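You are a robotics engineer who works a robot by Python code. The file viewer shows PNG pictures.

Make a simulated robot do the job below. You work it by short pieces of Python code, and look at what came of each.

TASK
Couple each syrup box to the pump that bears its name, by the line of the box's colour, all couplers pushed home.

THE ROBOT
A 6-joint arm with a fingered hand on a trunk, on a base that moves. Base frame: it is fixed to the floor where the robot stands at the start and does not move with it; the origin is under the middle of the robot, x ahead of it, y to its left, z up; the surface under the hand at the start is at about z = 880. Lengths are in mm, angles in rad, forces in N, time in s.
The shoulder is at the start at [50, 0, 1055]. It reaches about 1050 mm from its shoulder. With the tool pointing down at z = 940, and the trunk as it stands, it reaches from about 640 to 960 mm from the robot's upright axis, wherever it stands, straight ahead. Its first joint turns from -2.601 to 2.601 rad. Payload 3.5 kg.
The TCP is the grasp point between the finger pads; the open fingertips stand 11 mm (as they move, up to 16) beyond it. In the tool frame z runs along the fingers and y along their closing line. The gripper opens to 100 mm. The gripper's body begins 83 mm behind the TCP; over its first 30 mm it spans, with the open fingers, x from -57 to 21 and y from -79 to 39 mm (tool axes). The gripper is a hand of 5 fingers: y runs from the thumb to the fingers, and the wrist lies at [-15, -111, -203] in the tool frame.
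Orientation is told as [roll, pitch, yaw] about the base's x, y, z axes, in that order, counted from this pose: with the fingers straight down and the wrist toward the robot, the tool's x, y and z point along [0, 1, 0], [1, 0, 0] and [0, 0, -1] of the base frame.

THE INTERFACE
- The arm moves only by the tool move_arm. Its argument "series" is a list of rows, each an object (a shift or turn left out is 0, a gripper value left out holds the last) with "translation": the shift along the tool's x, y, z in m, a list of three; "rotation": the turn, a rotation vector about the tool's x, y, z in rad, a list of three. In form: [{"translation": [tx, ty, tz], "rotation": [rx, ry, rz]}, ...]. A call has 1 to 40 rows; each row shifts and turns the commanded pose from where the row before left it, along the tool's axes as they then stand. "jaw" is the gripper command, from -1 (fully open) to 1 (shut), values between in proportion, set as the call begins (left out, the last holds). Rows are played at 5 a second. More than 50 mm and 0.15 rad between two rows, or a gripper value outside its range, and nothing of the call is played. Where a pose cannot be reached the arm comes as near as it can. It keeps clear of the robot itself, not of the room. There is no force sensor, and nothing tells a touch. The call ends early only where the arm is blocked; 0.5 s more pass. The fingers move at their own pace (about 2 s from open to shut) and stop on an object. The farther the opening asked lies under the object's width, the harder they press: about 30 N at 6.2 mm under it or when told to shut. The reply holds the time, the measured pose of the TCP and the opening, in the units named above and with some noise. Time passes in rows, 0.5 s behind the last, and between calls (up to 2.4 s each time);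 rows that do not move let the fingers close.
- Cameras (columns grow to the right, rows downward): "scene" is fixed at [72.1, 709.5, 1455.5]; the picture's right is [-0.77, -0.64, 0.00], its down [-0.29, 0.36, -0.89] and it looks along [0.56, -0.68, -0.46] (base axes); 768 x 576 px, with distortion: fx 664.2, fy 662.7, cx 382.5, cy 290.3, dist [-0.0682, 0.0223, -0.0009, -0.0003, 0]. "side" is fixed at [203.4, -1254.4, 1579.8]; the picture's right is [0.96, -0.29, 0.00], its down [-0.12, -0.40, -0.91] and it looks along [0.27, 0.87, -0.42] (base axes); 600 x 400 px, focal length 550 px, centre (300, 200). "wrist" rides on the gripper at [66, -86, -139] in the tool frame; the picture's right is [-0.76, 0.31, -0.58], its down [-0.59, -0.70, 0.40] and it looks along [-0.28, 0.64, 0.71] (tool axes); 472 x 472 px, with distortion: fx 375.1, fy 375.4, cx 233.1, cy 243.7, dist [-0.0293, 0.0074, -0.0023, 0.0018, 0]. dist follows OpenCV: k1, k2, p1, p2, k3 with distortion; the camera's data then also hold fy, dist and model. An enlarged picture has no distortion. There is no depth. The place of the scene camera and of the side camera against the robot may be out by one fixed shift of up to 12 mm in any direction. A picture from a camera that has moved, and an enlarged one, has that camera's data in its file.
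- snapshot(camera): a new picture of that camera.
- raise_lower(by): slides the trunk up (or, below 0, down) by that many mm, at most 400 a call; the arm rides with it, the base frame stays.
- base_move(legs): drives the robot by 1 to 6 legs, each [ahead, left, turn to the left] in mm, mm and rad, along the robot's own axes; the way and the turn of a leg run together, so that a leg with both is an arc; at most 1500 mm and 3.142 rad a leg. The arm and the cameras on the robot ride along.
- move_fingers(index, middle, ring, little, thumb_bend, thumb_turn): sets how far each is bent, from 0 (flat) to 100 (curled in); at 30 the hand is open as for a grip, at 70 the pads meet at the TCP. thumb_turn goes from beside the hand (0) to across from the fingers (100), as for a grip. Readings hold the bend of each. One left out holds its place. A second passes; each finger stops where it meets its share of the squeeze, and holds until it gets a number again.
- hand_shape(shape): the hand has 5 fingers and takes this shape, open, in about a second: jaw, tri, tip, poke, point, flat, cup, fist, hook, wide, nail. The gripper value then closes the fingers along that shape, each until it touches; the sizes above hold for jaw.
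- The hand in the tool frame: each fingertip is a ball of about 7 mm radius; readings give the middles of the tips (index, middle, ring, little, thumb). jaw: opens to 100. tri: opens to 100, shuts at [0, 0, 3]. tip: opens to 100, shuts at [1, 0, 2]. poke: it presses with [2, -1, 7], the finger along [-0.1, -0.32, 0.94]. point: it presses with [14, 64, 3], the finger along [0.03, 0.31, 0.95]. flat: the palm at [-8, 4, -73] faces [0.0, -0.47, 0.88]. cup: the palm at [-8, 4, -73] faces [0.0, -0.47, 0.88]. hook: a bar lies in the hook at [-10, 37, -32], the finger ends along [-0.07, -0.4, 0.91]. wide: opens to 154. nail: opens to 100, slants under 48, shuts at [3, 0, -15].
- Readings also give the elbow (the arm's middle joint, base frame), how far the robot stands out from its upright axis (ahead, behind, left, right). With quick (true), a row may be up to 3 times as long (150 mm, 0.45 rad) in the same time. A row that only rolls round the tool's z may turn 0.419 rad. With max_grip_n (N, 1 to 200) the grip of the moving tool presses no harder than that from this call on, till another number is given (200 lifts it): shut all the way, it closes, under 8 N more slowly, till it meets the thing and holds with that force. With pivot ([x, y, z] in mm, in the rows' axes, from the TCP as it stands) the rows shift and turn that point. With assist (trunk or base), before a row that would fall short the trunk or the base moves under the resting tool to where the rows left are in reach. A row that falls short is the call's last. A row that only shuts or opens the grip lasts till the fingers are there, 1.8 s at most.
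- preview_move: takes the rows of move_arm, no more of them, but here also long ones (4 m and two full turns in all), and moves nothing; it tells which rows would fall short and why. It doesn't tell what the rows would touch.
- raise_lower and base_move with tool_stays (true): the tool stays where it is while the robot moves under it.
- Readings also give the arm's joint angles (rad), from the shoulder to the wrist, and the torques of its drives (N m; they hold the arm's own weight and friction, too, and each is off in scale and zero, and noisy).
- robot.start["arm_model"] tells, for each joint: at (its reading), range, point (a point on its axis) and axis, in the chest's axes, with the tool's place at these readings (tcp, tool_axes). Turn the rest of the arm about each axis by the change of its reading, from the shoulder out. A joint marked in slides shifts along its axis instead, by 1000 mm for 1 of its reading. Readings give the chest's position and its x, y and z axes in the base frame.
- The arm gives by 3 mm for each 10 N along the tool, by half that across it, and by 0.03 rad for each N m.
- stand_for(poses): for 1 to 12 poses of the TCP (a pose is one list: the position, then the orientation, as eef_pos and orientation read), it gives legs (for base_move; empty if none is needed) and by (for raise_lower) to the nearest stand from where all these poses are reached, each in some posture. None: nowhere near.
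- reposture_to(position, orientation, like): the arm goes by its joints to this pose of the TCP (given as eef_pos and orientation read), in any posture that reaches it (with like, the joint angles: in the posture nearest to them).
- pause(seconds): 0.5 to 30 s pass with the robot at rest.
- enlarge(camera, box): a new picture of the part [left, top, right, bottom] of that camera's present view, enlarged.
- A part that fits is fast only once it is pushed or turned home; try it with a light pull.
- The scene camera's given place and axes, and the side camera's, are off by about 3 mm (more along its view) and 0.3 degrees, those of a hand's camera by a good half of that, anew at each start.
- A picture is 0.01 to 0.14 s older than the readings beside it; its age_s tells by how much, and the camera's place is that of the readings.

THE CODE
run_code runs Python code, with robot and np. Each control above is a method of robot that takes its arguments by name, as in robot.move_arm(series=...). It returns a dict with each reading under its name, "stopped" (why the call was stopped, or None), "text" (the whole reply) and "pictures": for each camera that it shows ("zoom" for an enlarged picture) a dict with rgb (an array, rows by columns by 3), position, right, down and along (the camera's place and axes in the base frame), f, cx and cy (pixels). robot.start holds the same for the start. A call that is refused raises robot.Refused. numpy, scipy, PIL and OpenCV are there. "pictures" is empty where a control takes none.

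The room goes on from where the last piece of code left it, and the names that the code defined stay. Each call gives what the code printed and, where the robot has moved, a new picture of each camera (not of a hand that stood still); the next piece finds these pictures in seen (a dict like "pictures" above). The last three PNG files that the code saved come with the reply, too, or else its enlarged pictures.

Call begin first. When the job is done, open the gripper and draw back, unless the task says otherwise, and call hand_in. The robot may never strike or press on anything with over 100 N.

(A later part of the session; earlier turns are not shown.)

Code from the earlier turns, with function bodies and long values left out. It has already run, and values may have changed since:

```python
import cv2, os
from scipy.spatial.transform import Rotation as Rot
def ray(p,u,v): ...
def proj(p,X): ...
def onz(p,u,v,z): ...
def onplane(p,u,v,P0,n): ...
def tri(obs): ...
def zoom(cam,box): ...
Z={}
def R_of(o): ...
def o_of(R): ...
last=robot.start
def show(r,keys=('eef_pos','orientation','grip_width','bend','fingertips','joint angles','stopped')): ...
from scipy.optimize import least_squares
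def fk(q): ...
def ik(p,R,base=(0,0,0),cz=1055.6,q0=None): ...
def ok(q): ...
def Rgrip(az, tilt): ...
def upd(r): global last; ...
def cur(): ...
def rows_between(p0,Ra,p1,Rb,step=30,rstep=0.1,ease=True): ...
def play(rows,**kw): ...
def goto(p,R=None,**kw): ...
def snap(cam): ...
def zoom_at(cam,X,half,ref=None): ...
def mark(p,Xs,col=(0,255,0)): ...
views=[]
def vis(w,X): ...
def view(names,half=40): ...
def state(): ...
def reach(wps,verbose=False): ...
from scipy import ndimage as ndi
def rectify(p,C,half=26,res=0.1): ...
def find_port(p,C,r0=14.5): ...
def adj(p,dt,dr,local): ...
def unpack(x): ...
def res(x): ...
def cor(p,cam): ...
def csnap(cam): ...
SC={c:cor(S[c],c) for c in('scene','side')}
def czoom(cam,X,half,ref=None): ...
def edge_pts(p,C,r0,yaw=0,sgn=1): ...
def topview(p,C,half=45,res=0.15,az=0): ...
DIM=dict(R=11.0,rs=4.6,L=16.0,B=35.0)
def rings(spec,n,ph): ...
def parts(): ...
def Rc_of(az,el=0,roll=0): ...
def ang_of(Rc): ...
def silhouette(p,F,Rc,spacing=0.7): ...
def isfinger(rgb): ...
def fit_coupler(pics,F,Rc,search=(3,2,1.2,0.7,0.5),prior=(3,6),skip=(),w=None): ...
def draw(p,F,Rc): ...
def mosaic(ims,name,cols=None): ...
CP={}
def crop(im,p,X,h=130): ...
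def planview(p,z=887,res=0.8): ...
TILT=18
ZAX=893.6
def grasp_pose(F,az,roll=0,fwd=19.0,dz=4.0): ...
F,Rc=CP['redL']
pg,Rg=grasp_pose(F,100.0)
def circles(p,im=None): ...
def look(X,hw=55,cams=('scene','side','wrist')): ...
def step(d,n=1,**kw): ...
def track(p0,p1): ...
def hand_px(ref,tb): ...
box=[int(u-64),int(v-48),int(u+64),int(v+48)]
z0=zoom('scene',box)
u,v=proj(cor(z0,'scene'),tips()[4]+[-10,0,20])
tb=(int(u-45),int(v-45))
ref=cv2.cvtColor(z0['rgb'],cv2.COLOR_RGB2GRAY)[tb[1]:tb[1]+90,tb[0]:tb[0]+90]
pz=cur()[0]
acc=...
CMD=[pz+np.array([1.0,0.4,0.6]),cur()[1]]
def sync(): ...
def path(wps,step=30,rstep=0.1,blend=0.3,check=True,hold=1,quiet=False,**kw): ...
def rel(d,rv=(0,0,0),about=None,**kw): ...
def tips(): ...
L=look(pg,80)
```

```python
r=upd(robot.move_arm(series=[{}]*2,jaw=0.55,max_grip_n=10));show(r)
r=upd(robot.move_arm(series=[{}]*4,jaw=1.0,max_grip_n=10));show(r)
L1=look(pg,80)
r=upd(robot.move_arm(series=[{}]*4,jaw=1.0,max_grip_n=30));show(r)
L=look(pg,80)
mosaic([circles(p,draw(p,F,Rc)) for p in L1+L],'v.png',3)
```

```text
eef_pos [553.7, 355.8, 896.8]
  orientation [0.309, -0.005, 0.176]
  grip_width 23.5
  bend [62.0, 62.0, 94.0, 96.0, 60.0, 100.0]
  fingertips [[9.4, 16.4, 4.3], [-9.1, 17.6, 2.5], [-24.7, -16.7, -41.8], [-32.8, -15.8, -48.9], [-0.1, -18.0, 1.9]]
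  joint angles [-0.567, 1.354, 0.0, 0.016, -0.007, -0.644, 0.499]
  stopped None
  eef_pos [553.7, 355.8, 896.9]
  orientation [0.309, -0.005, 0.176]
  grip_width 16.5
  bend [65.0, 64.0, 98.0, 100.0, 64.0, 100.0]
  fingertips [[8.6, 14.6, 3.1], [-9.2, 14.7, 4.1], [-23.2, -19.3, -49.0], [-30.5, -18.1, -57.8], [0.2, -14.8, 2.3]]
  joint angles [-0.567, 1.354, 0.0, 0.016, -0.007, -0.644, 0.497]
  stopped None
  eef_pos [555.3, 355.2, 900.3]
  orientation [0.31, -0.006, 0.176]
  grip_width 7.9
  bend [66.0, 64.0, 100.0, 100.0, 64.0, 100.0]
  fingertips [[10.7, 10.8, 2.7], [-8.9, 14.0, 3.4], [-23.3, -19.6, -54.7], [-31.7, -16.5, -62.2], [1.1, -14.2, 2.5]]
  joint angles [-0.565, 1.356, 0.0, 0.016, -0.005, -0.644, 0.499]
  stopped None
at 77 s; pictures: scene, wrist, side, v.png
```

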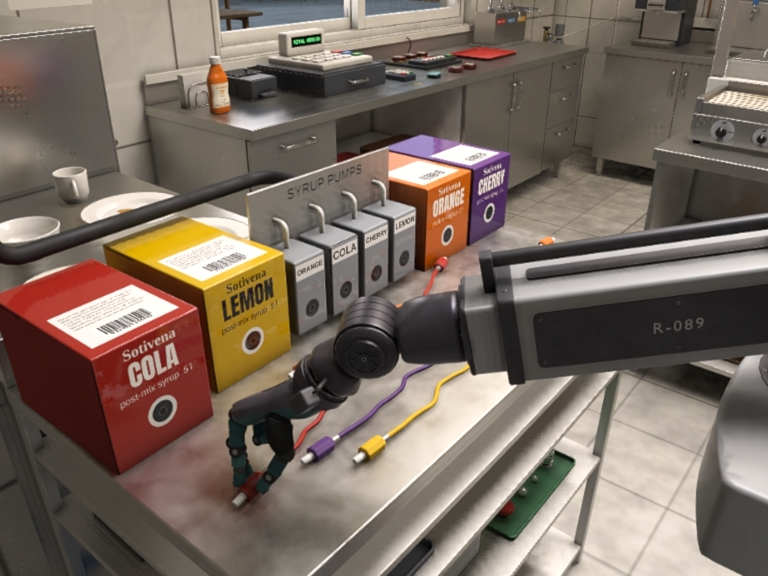

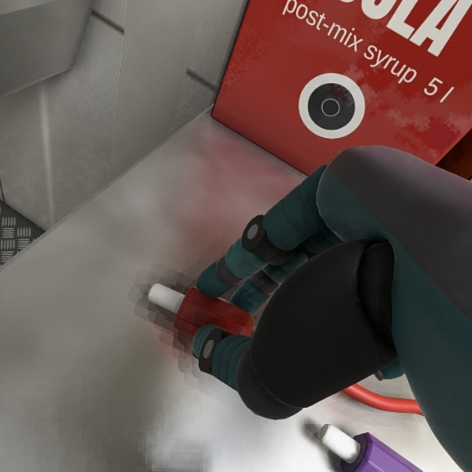

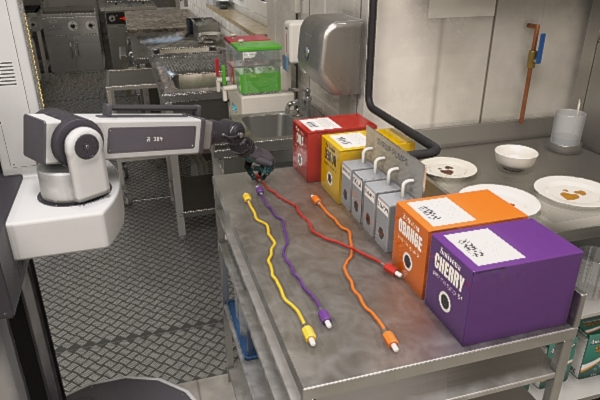

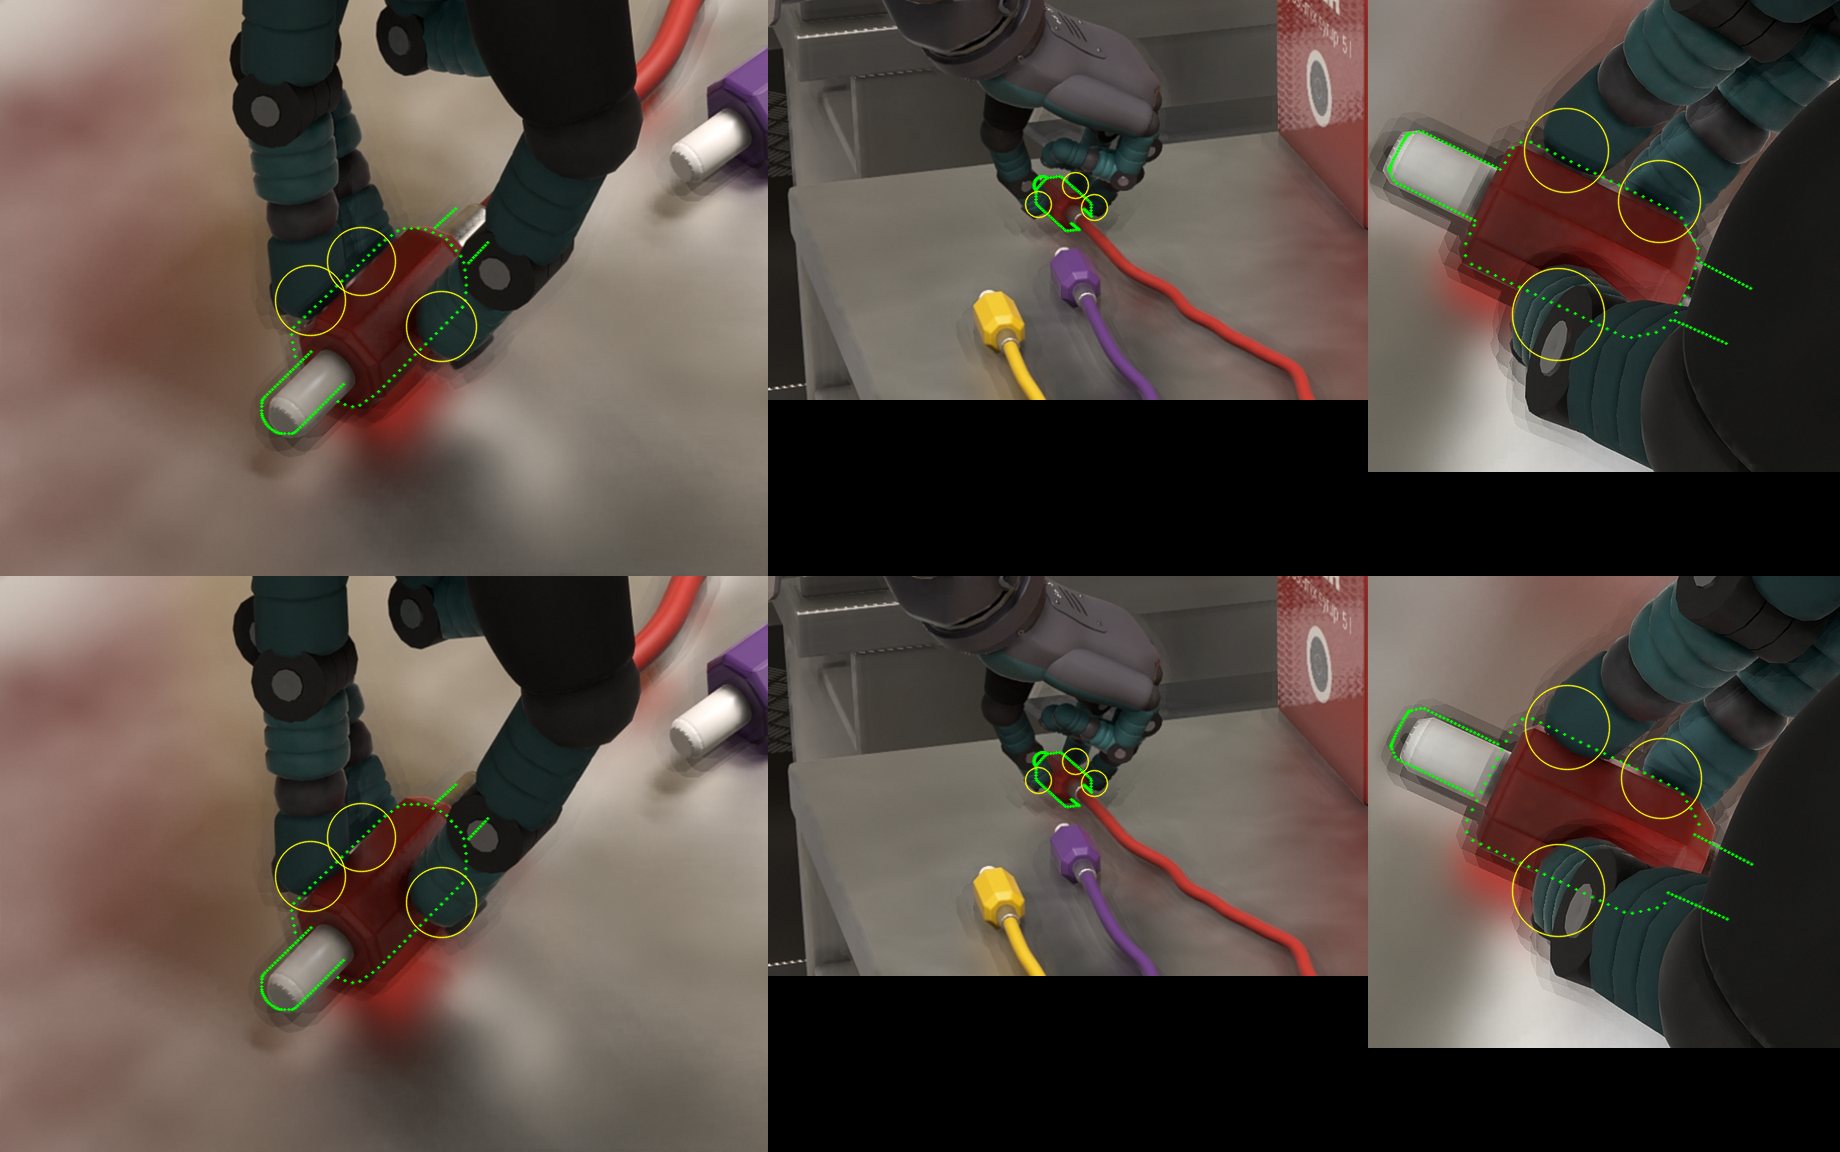

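```python
rel([0,0,10],step=3);show(last)
L=look(pg+[0,0,10],80)
F1,Rc1,ims=fit_coupler([L[0],L[1],L[2]],F+[0,0,9],Rc,search=(4,3,2,1.2,.8,.6),prior=(3,12),skip=('fer',))
def inhand(F,Rc):
    p,R=CMD;return R.T@(F-p),R.T@Rc
print(inhand(F1,Rc1)[0],inhand(F1,Rc1)[1][:,0])
mosaic(ims+[circles(p) for p in L],'v.png',3)
```

```text
at [553.9 354.8 908.7] err [-0.6 -1.4  1. ] rot err [-0.17 -0.23  0.12] w 7.8 tq [-0.44, 10.83, -1.29, -5.46, 0.22, 0.69, 0.03]
  eef_pos [553.9, 354.8, 908.7]
  orientation [0.309, -0.005, 0.177]
  grip_width 7.8
  bend [67.0, 64.0, 100.0, 100.0, 65.0, 100.0]
  fingertips [[9.7, 11.2, 2.7], [-8.9, 14.0, 3.4], [-23.3, -19.6, -54.7], [-31.7, -16.5, -62.2], [-0.4, -13.8, 2.0]]
  joint angles [-0.565, 1.375, 0.0, 0.014, -0.007, -0.665, 0.497]
  stopped None
fit F [551.22 373.03 902.78] az/el/roll [103.1   1.2  -0.8] n [61, 34, 97]
[14.802 -0.351  9.97 ] [ 0.956 -0.054  0.287]
at 79 s; pictures: scene, wrist, side, v.png
```

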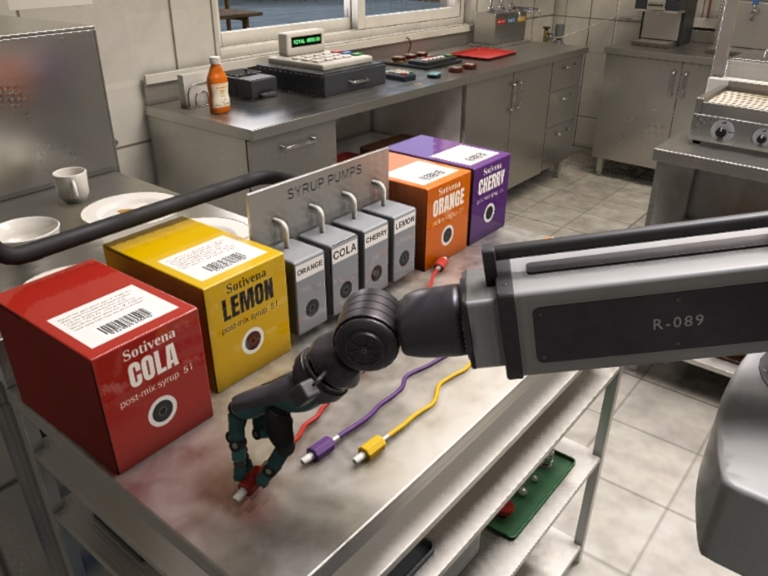

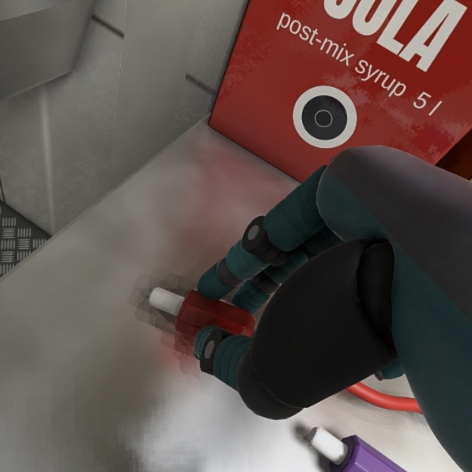

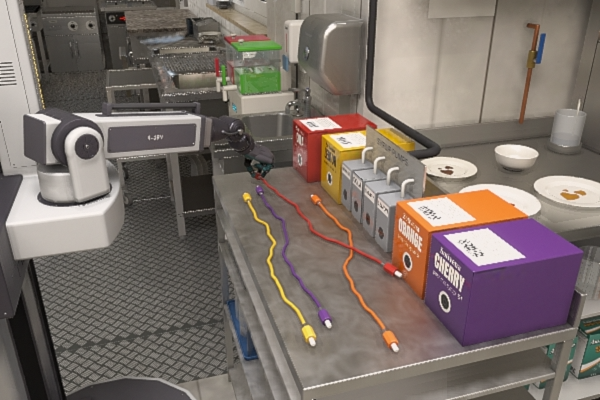

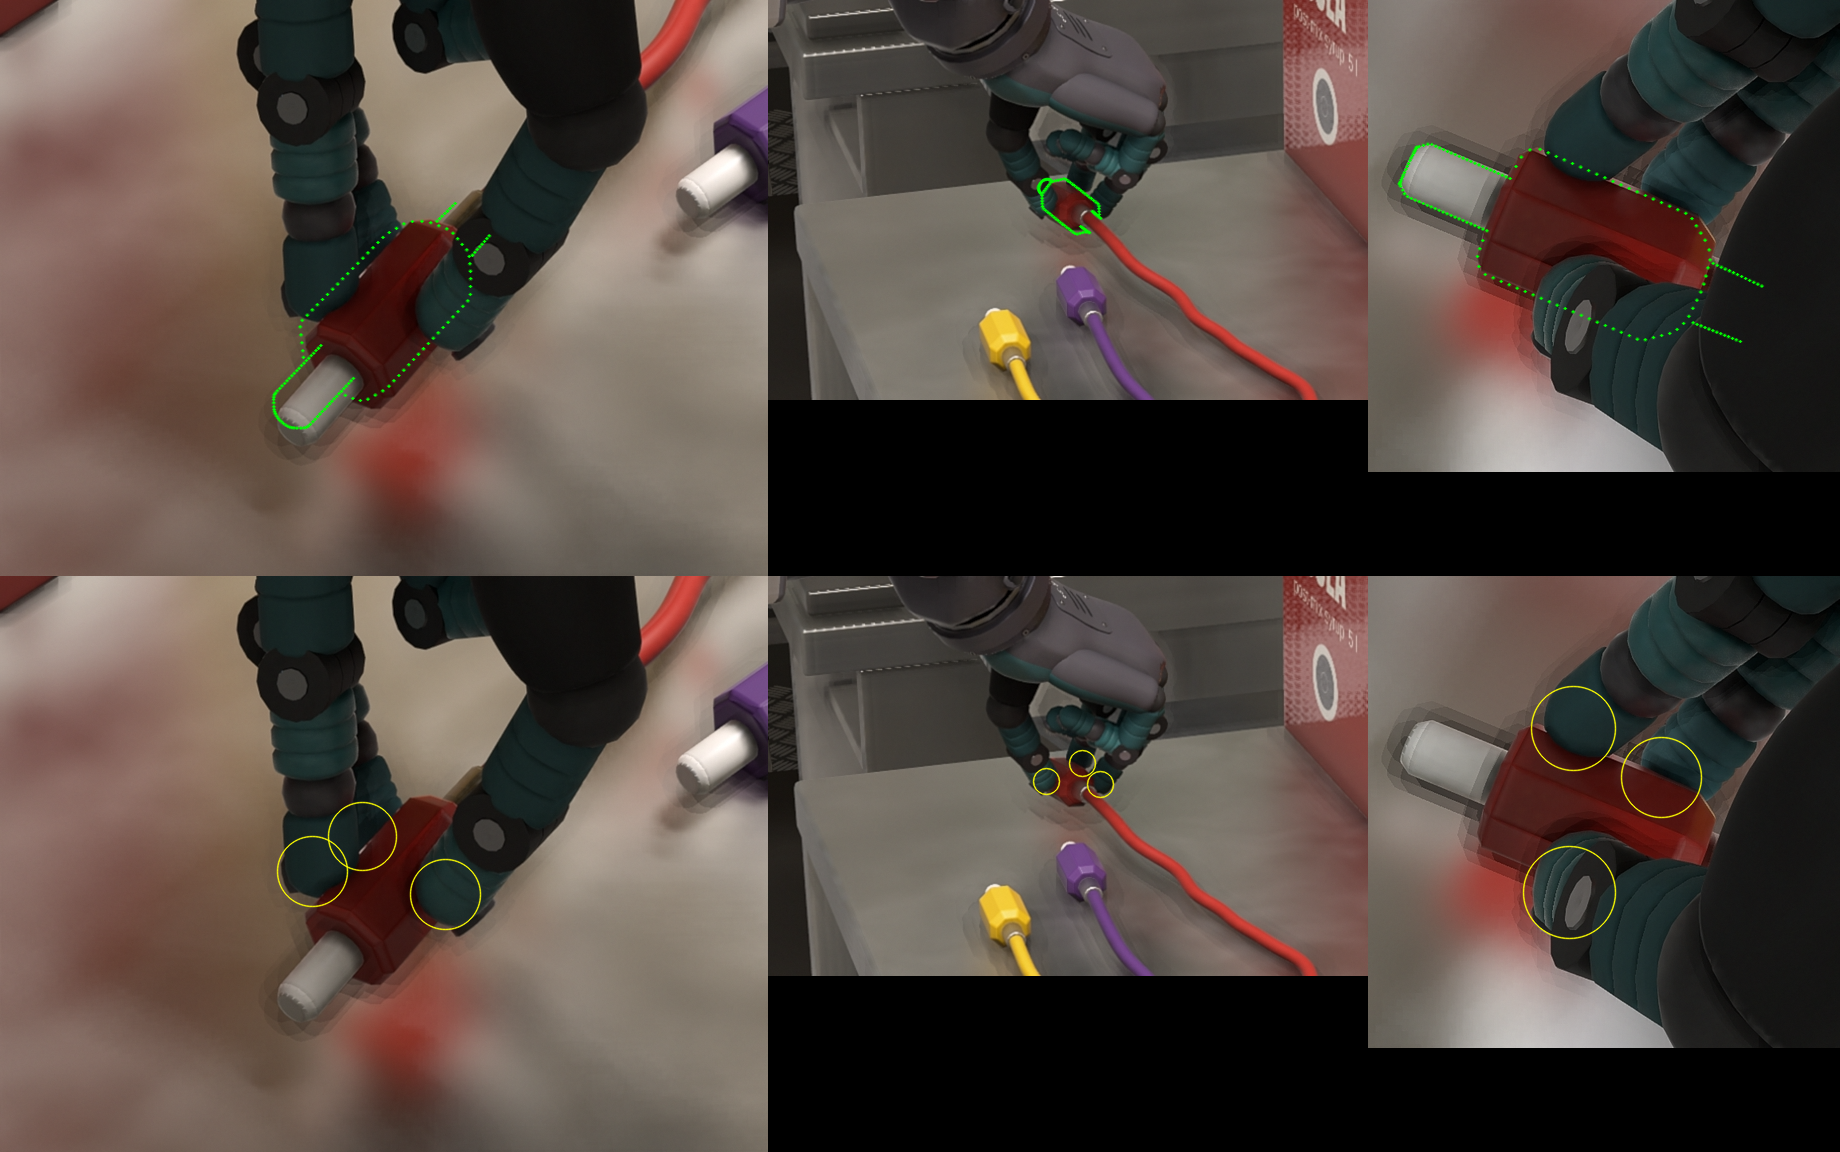

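```python
def fit_coupler(pics,F,Rc,search=(3,2,1.2,0.7,0.5),prior=(3,6),skip=(),free=None,verbose=True,lockroll=False):
    # free: per picture sigma (mm) of an own shift of the camera
    F=np.array(F,float);F0=F.copy();Rc0=Rc.copy();n=len(pics)
    free=free or [0.9 if np.linalg.norm(p['position']-F)<450 else 0.25 for p in pics]
    off=np.zeros((n,3))
    Ls=[ndi.gaussian_filter(cv2.cvtColor(p['rgb'],cv2.COLOR_RGB2LAB).astype(float),(1,1,0)) for p in pics]
    for sr in search:
        M=[]
        for pi,(p,Lab) in enumerate(zip(pics,Ls)):
            sil,sc=silhouette(p,F+off[pi],Rc);Hh,Ww=Lab.shape[:2];ts=np.arange(-sr*sc-2,sr*sc+2.01,0.5);m=[]
            for k,X,x,nn in sil:
                if k in skip: continue
                pts=x+ts[:,None]*nn
                if pts.min()<1 or pts[:,0].max()>Ww-2 or pts[:,1].max()>Hh-2: continue
                pr=np.stack([ndi.map_coordinates(Lab[...,c_],[pts[:,1],pts[:,0]],order=1) for c_ in range(3)],1)
                gd=np.gradient(pr,axis=0)*([0.5,2,2] if k=='body' else [1,1,1]);g=np.linalg.norm(gd,axis=1)*np.exp(-0.5*(ts/(sr*sc*1.1))**2)
                j=g.argmax()
                if j in(0,len(g)-1) or g[j]<0.7: continue
                xi=np.clip(np.round([pts[j]-nn*max(3,0.8*sc),pts[j]+nn*max(3,0.6*sc),x-nn*max(3,0.8*sc)]).astype(int),0,[Ww-1,Hh-1])
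                fg=isfinger(p['rgb'][xi[:,1],xi[:,0]])
                if fg[0] or fg[2] or (k!='stem' and fg[1] and abs(ts[j])>0.5*sc): continue
                m.append((X,pts[j],nn))
            M.append((p,sc,[np.array(v) for v in zip(*m)] if len(m)>3 else None))
        def f(x):
            Fn=F+x[:3];Rn=Rot.from_rotvec(np.radians(x[3:6])).as_matrix()@Rc;r=[];o=off+x[6:].reshape(n,3)
            for pi,(p,sc,m) in enumerate(M):
                if m is None: continue
                r.append(((proj(p,Fn+o[pi]+m[0]@Rn.T).reshape(-1,2)-m[1])*m[2]).sum(1)/sc)
            r=np.concatenate(r);c_=max(0.2,sr/4);r=np.sign(r)*np.sqrt(np.log1p((r/c_)**2))*0.6
            dr=Rc0.T@np.degrees(Rot.from_matrix(Rn@Rc0.T).as_rotvec())
            return np.r_[r,(Fn-F0)/prior[0],dr/prior[1],(o/np.array(free)[:,None]).ravel()]
        s=least_squares(f,np.zeros(6+3*n),max_nfev=25);F=F+s.x[:3];Rc=Rot.from_rotvec(np.radians(s.x[3:6])).as_matrix()@Rc;off=off+s.x[6:].reshape(n,3)
    ims=[draw(p,F+off[i],Rc) for i,p in enumerate(pics)]
    if verbose: print('fit F',F.round(2),'tip',(F+16*Rc[:,0]).round(2),'az/el/roll',ang_of(Rc).round(1),'n',[0 if m is None else len(m[0]) for _,_,m in M],'off',off.round(1).tolist())
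    global FOFF;FOFF=off
    return F,Rc,ims
def tool_of(pw):
    # tool pose that belongs to a (corrected) wrist picture
    Mc=np.stack([pw['right'],pw['down'],pw['along']],1);R=Mc@CAMR.T;return pw['position']-R@CAMT,R
ts_=[];rs_=[]
for d in views:
    w=cor(d['full'],'wrist');p,R=d['pose'];ts_.append(R.T@(w['position']-p));rs_.append(R.T@np.stack([w['right'],w['down'],w['along']],1))
CAMT=np.mean(ts_,0);CAMR=Rot.from_matrix(np.array(rs_)).mean().as_matrix();print(CAMT,np.std(ts_,0))
t1,e=tri([(L[0],297,993-576),(L[2],1408-1368,742-576)]);print(t1,e)
F1,Rc1,ims=fit_coupler(L,F+[-0.5,-1,7],Rc_of(103,-3),search=(3,2,1.2,.8,.6),prior=(3,12),skip=('fer',))
pt,Rt=tool_of(L[2]);print(Rt.T@(F1+FOFF[2]-pt),Rt.T@Rc1[:,0])
mosaic(ims,'v.png',3)
c1=cor(Z['c1'],'scene');s2=cor(Z['s2'],'side')
print('pipe foot',tri([(c1,459,113),(s2,375,189)]),'pipe end',tri([(c1,424,38),(s2,410,135)]),'pump top',tri([(c1,559,123),(s2,330,216)]))
```

```text
[  64.027  -84.511 -139.512] [0.731 0.578 0.77 ]
[546.414 388.055 903.264] [0.93, 0.93]
fit F [549.9  373.21 900.96] tip [547.34 388.87 898.92] az/el/roll [99.3 -7.3  5.3] n [107, 39, 101] off [[-0.2, 0.0, -0.2], [0.1, -0.0, -0.0], [1.2, -0.2, 2.3]]
[14.546 -0.096 11.617] [0.906 0.014 0.423]
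pipe foot (array([ 792.018, -177.398, 1030.325]), [0.14, 0.14]) pipe end (array([ 816.882, -176.638, 1069.539]), [0.13, 0.13]) pump top (array([ 742.616, -206.099, 1028.113]), [0.64, 0.64])
at 79 s; pictures: v.png
```

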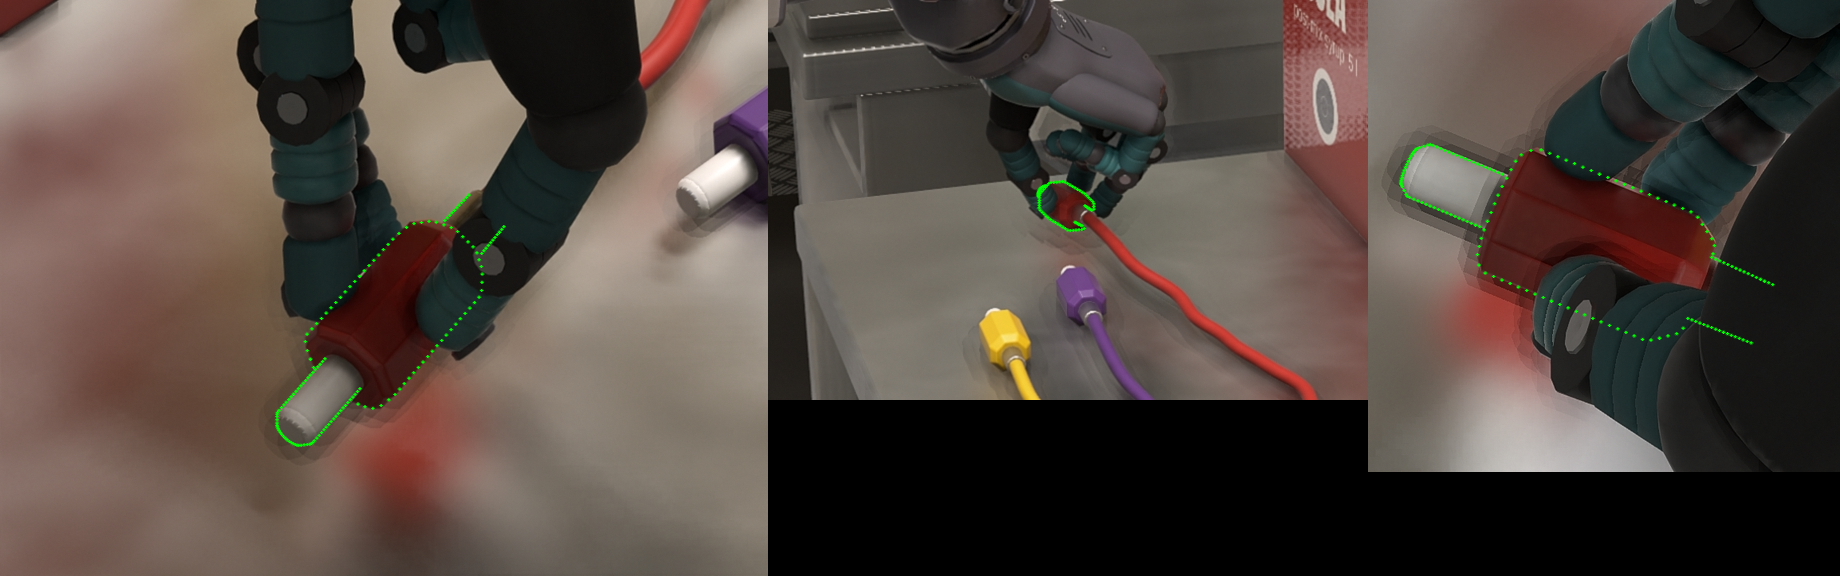

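```python
rel([0,0,-7],step=2)
r=upd(robot.move_arm(series=[{}]*3,jaw=0.5,max_grip_n=10))
r=upd(robot.move_arm(series=[{}]*2,jaw=0.3))
rel([0,0,15],step=5)
L=look(pg,90)
F,Rc,ims=fit_coupler(L,CP['redL'][0],Rc_of(100),search=(4,3,2,1.2,.8,.6),prior=(3,12))
mosaic(ims,'v.png',3)
TILT=12
pg,Rg=grasp_pose(F,ang_of(Rc)[0],dz=2.0)
goto(pg+[0,0,6],Rg,step=5)
for dz in [4,3,2,1,0,-1,-2]:
    goto(pg+[0,0,dz],Rg,blend=0,hold=2)
print(last['fingertips'])
L=look(pg,80)
mosaic([circles(p,draw(p,F,Rc)) for p in L],'v2.png',3)
```

```text
at [554.8 356.3 899.3] err [ 0.3  0.1 -1.4] rot err [-0.17 -0.23  0.12] w 12.2 tq [-1.16, 9.45, -1.05, -5.33, 0.18, 0.62, 0.0]
at [553.2 354.8 915.8] err [-1.3 -1.4  0.1] rot err [-0.17 -0.23  0.12] w 31.4 tq [-0.55, 10.67, -1.08, -4.4, 0.21, 0.81, -0.01]
fit F [548.01 374.68 893.13] tip [545.23 390.44 893.06] az/el/roll [100.   -0.2   2.1] n [129, 88, 125] off [[-0.2, 0.1, -0.2], [0.1, 0.0, 0.1], [1.5, -1.3, 1.6]]
at [551.8 354.8 901.4] err [ 0.5 -1.2 -0.2] rot err [0.1  0.25 0.1 ] w 31.4 tq [-0.3, 11.32, -0.89, -4.86, 0.13, 0.64, 0.05]
at [550.4 356.1 899.8] err [-0.9  0.1  0.2] rot err [0.1  0.25 0.1 ] w 31.4 tq [-0.73, 10.94, -0.66, -4.84, 0.14, 0.8, 0.06]
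at [550.9 355.2 899.7] err [-0.4 -0.8  1.1] rot err [0.1  0.25 0.1 ] w 31.4 tq [-0.1, 11.32, -0.9, -5.37, 0.1, 0.7, -0.02]
at [551.1 356.3 898.3] err [-0.2  0.3  0.7] rot err [0.1  0.25 0.1 ] w 31.4 tq [-0.46, 11.71, -1.21, -5.35, 0.14, 0.71, 0.0]
at [550.8 355.6 897.1] err [-0.5 -0.4  0.5] rot err [0.1  0.25 0.1 ] w 31.4 tq [-0.09, 11.36, -0.54, -5.82, 0.12, 0.79, 0.04]
at [550.2 356.5 896.3] err [-1.1  0.5  0.7] rot err [0.1  0.25 0.1 ] w 31.4 tq [-0.21, 11.01, -1.01, -5.55, 0.17, 0.68, 0.07]
at [550.1 356.  895.6] err [-1.2  0.   1. ] rot err [0.1  0.25 0.1 ] w 31.4 tq [-0.24, 10.87, -0.8, -5.44, 0.03, 0.72, 0.01]
at [550.3 355.3 895.1] err [-1.  -0.7  1.5] rot err [0.1  0.25 0.1 ] w 31.4 tq [-0.47, 11.09, -0.9, -5.69, 0.17, 0.68, 0.07]
[[7.6, 24.3, 4.0], [-8.9, 24.2, 4.3], [-24.0, -17.4, -41.3], [-34.2, -16.9, -48.4], [-0.1, -25.2, 2.9]]
at 91 s; pictures: scene, wrist, side, v.png, v2.png
```

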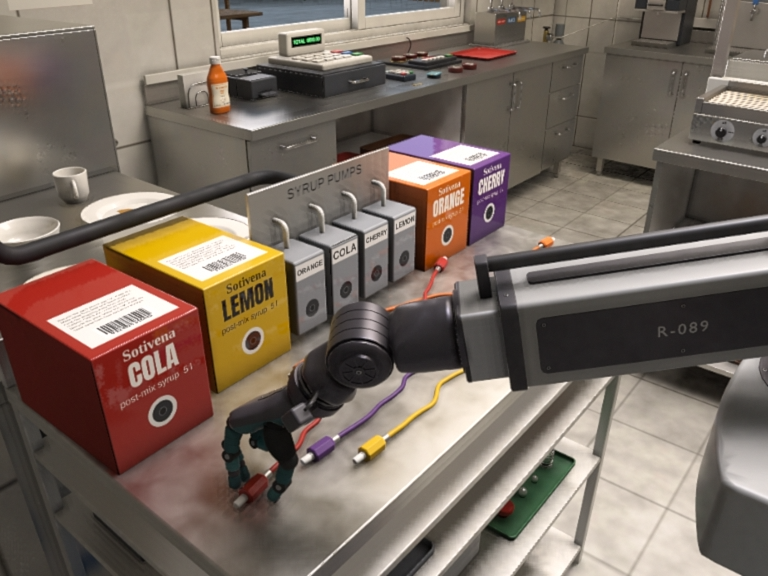

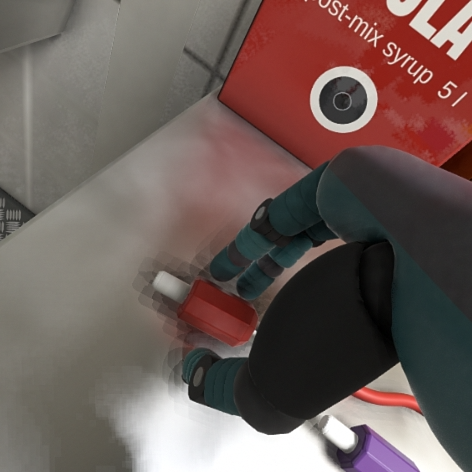

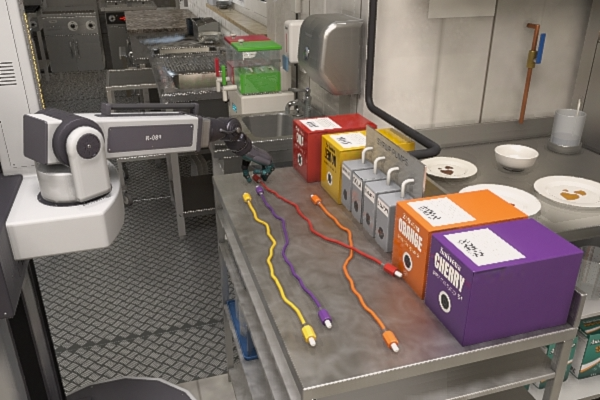

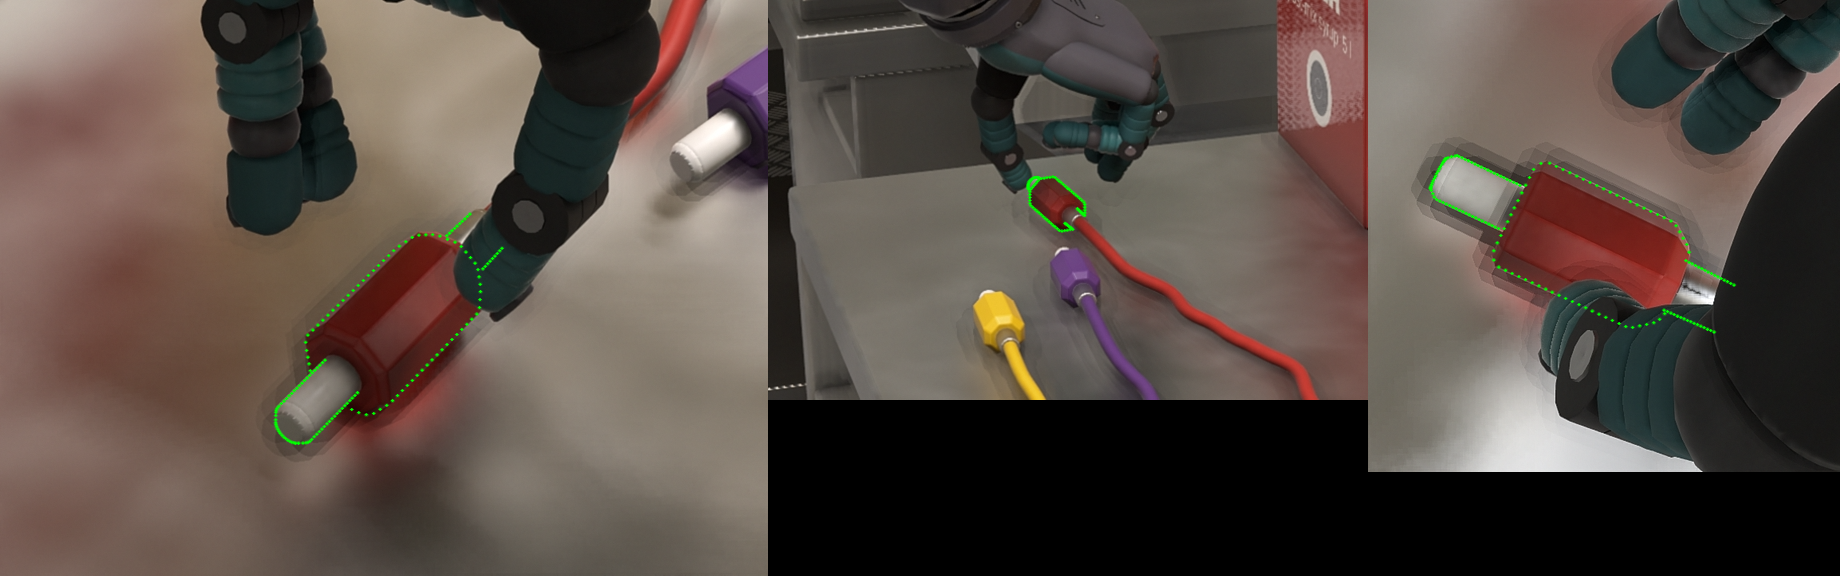

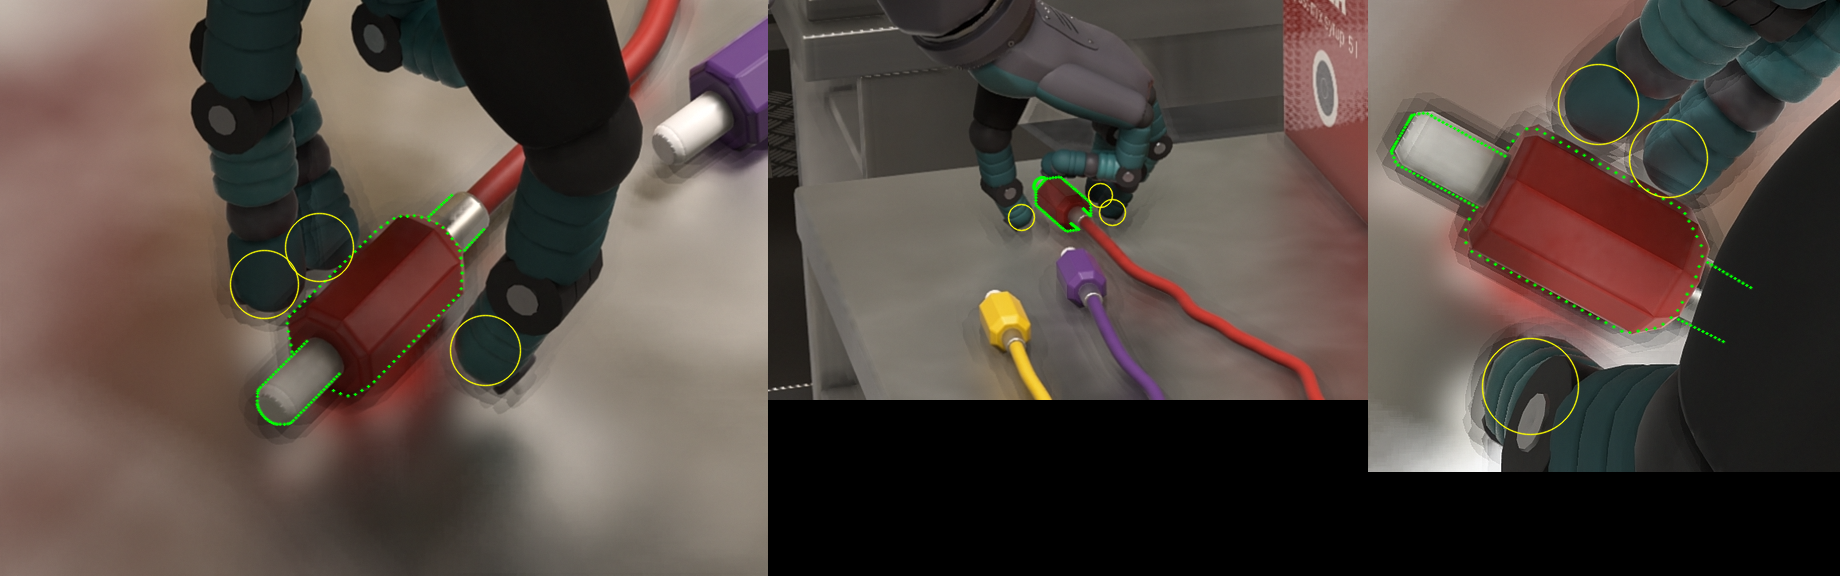

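```python
for dz in [-3,-4,-5,-6]:
    goto(pg+[0,0,dz],Rg,blend=0,hold=2);print(last['fingertips'][:2],last['fingertips'][4])
    if last['joint torques'][1]<8.5: break
```

```text
at [550.1 355.3 894.7] err [-1.2 -0.7  2.1] rot err [-0.1  -0.25  0.22] w 32.0 tq [-0.63, 9.14, -0.52, -5.24, 0.19, 0.17, 0.06]
[[7.6, 24.3, 4.0], [-7.9, 24.8, 3.7]] [-0.1, -25.2, 2.9]
at [549.4 357.2 893.8] err [-1.9  1.2  2.2] rot err [-0.02 -0.35  0.1 ] w 32.5 tq [-0.3, 6.08, -1.23, -5.3, 0.27, -0.46, -0.1]
[[7.6, 24.3, 4.0], [-8.9, 24.3, 3.7]] [-0.1, -25.2, 2.9]
at 93 s; pictures: scene, wrist, side
```

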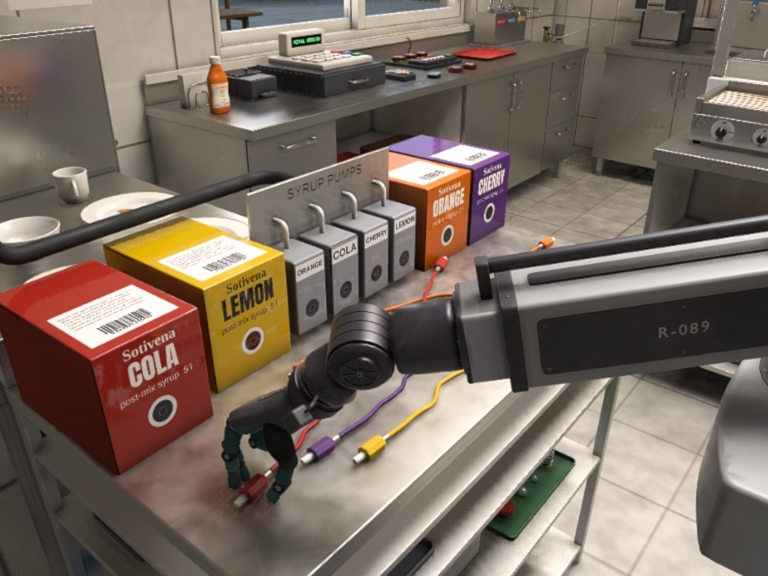

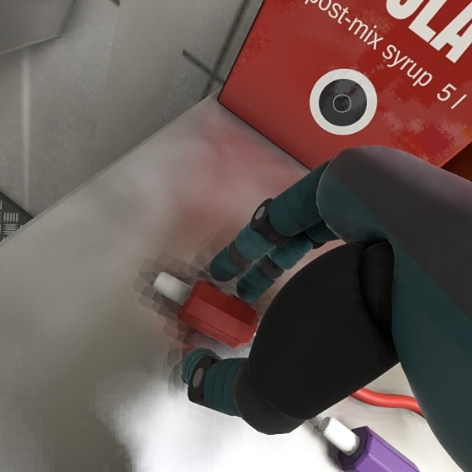

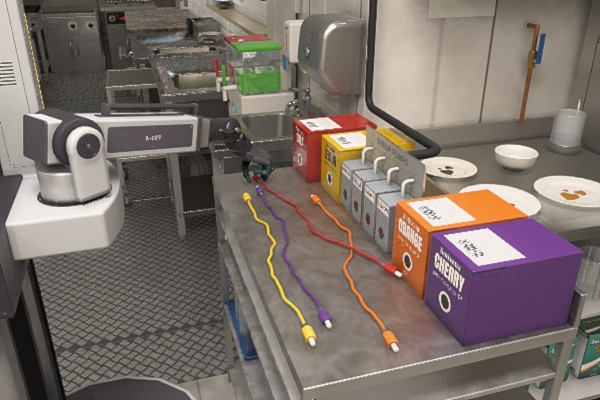

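```python
goto(pg+[0,0,-1.8],Rg,blend=0,hold=2)
def close(F_=30):
    r=upd(robot.move_arm(series=[{}]*2,jaw=0.55,max_grip_n=8))
    r=upd(robot.move_arm(series=[{}]*4,jaw=1.0,max_grip_n=8));print(r['grip_width'],r['fingertips'][:2],r['fingertips'][4],r['joint torques'])
    for f_ in (16,F_):
        r=upd(robot.move_arm(series=[{}]*4,jaw=1.0,max_grip_n=f_));print(r['grip_width'],r['fingertips'][:2],r['fingertips'][4],r['joint torques'])
close(28)
rel([0,0,12],step=3);show(last)
L=look(pg+[0,0,10],80)
F1,Rc1,ims=fit_coupler(L,F+[0,0,12],Rc,search=(3,2,1.2,.8,.6),prior=(3,12),skip=('fer',))
pt,Rt=tool_of(L[2]);print(Rt.T@(F1+FOFF[2]-pt),Rt.T@Rc1[:,0])
mosaic(ims+[p for p in L],'v.png',3)
```

```text
at [550.4 355.4 893.4] err [-0.9 -0.6 -0.4] rot err [-0.13 -0.08  0.16] w 32.5 tq [-1.21, 9.24, -0.54, -4.73, 0.15, 0.51, 0.12]
16.6 [[8.5, 14.0, 3.6], [-9.2, 15.3, 3.3]] [0.4, -17.8, 3.1] [-0.41, 10.68, -1.42, -5.7, 0.08, 0.62, 0.06]
15.4 [[9.1, 13.0, 3.0], [-8.6, 14.5, 3.9]] [0.1, -16.4, 3.3] [-0.59, 11.04, -0.32, -4.82, 0.2, 0.68, 0.04]
12.2 [[7.3, 13.4, 3.7], [-12.0, 12.2, 3.2]] [2.8, -15.8, 2.8] [-0.65, 10.59, -0.78, -4.56, 0.02, 0.65, 0.14]
at [550.7 357.1 905.6] err [-0.6  1.1 -0.2] rot err [-0.03  0.05  0.16] w 10.8 tq [-0.27, 11.46, -0.94, -4.42, 0.12, 0.73, 0.09]
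  eef_pos [550.7, 357.1, 905.6]
  orientation [0.209, 0.001, 0.177]
  grip_width 10.8
  bend [66.0, 66.0, 100.0, 100.0, 65.0, 100.0]
  fingertips [[7.4, 11.4, 2.8], [-11.5, 13.1, 2.5], [-23.3, -18.9, -55.3], [-30.9, -17.6, -62.3], [-2.3, -15.9, 3.1]]
  joint angles [-0.607, 1.386, 0.0, 0.017, -0.15, -0.724, 0.581]
  stopped None
fit F [546.11 372.87 903.5 ] tip [544.06 388.73 902.81] az/el/roll [97.4 -2.5 14.1] n [58, 43, 87] off [[0.0, 0.0, 0.0], [-0.1, 0.0, -0.0], [0.7, -0.8, -0.2]]
[15.543  0.901  5.664] [0.967 0.049 0.25 ]
at 100 s; pictures: scene, wrist, side, v.png
```

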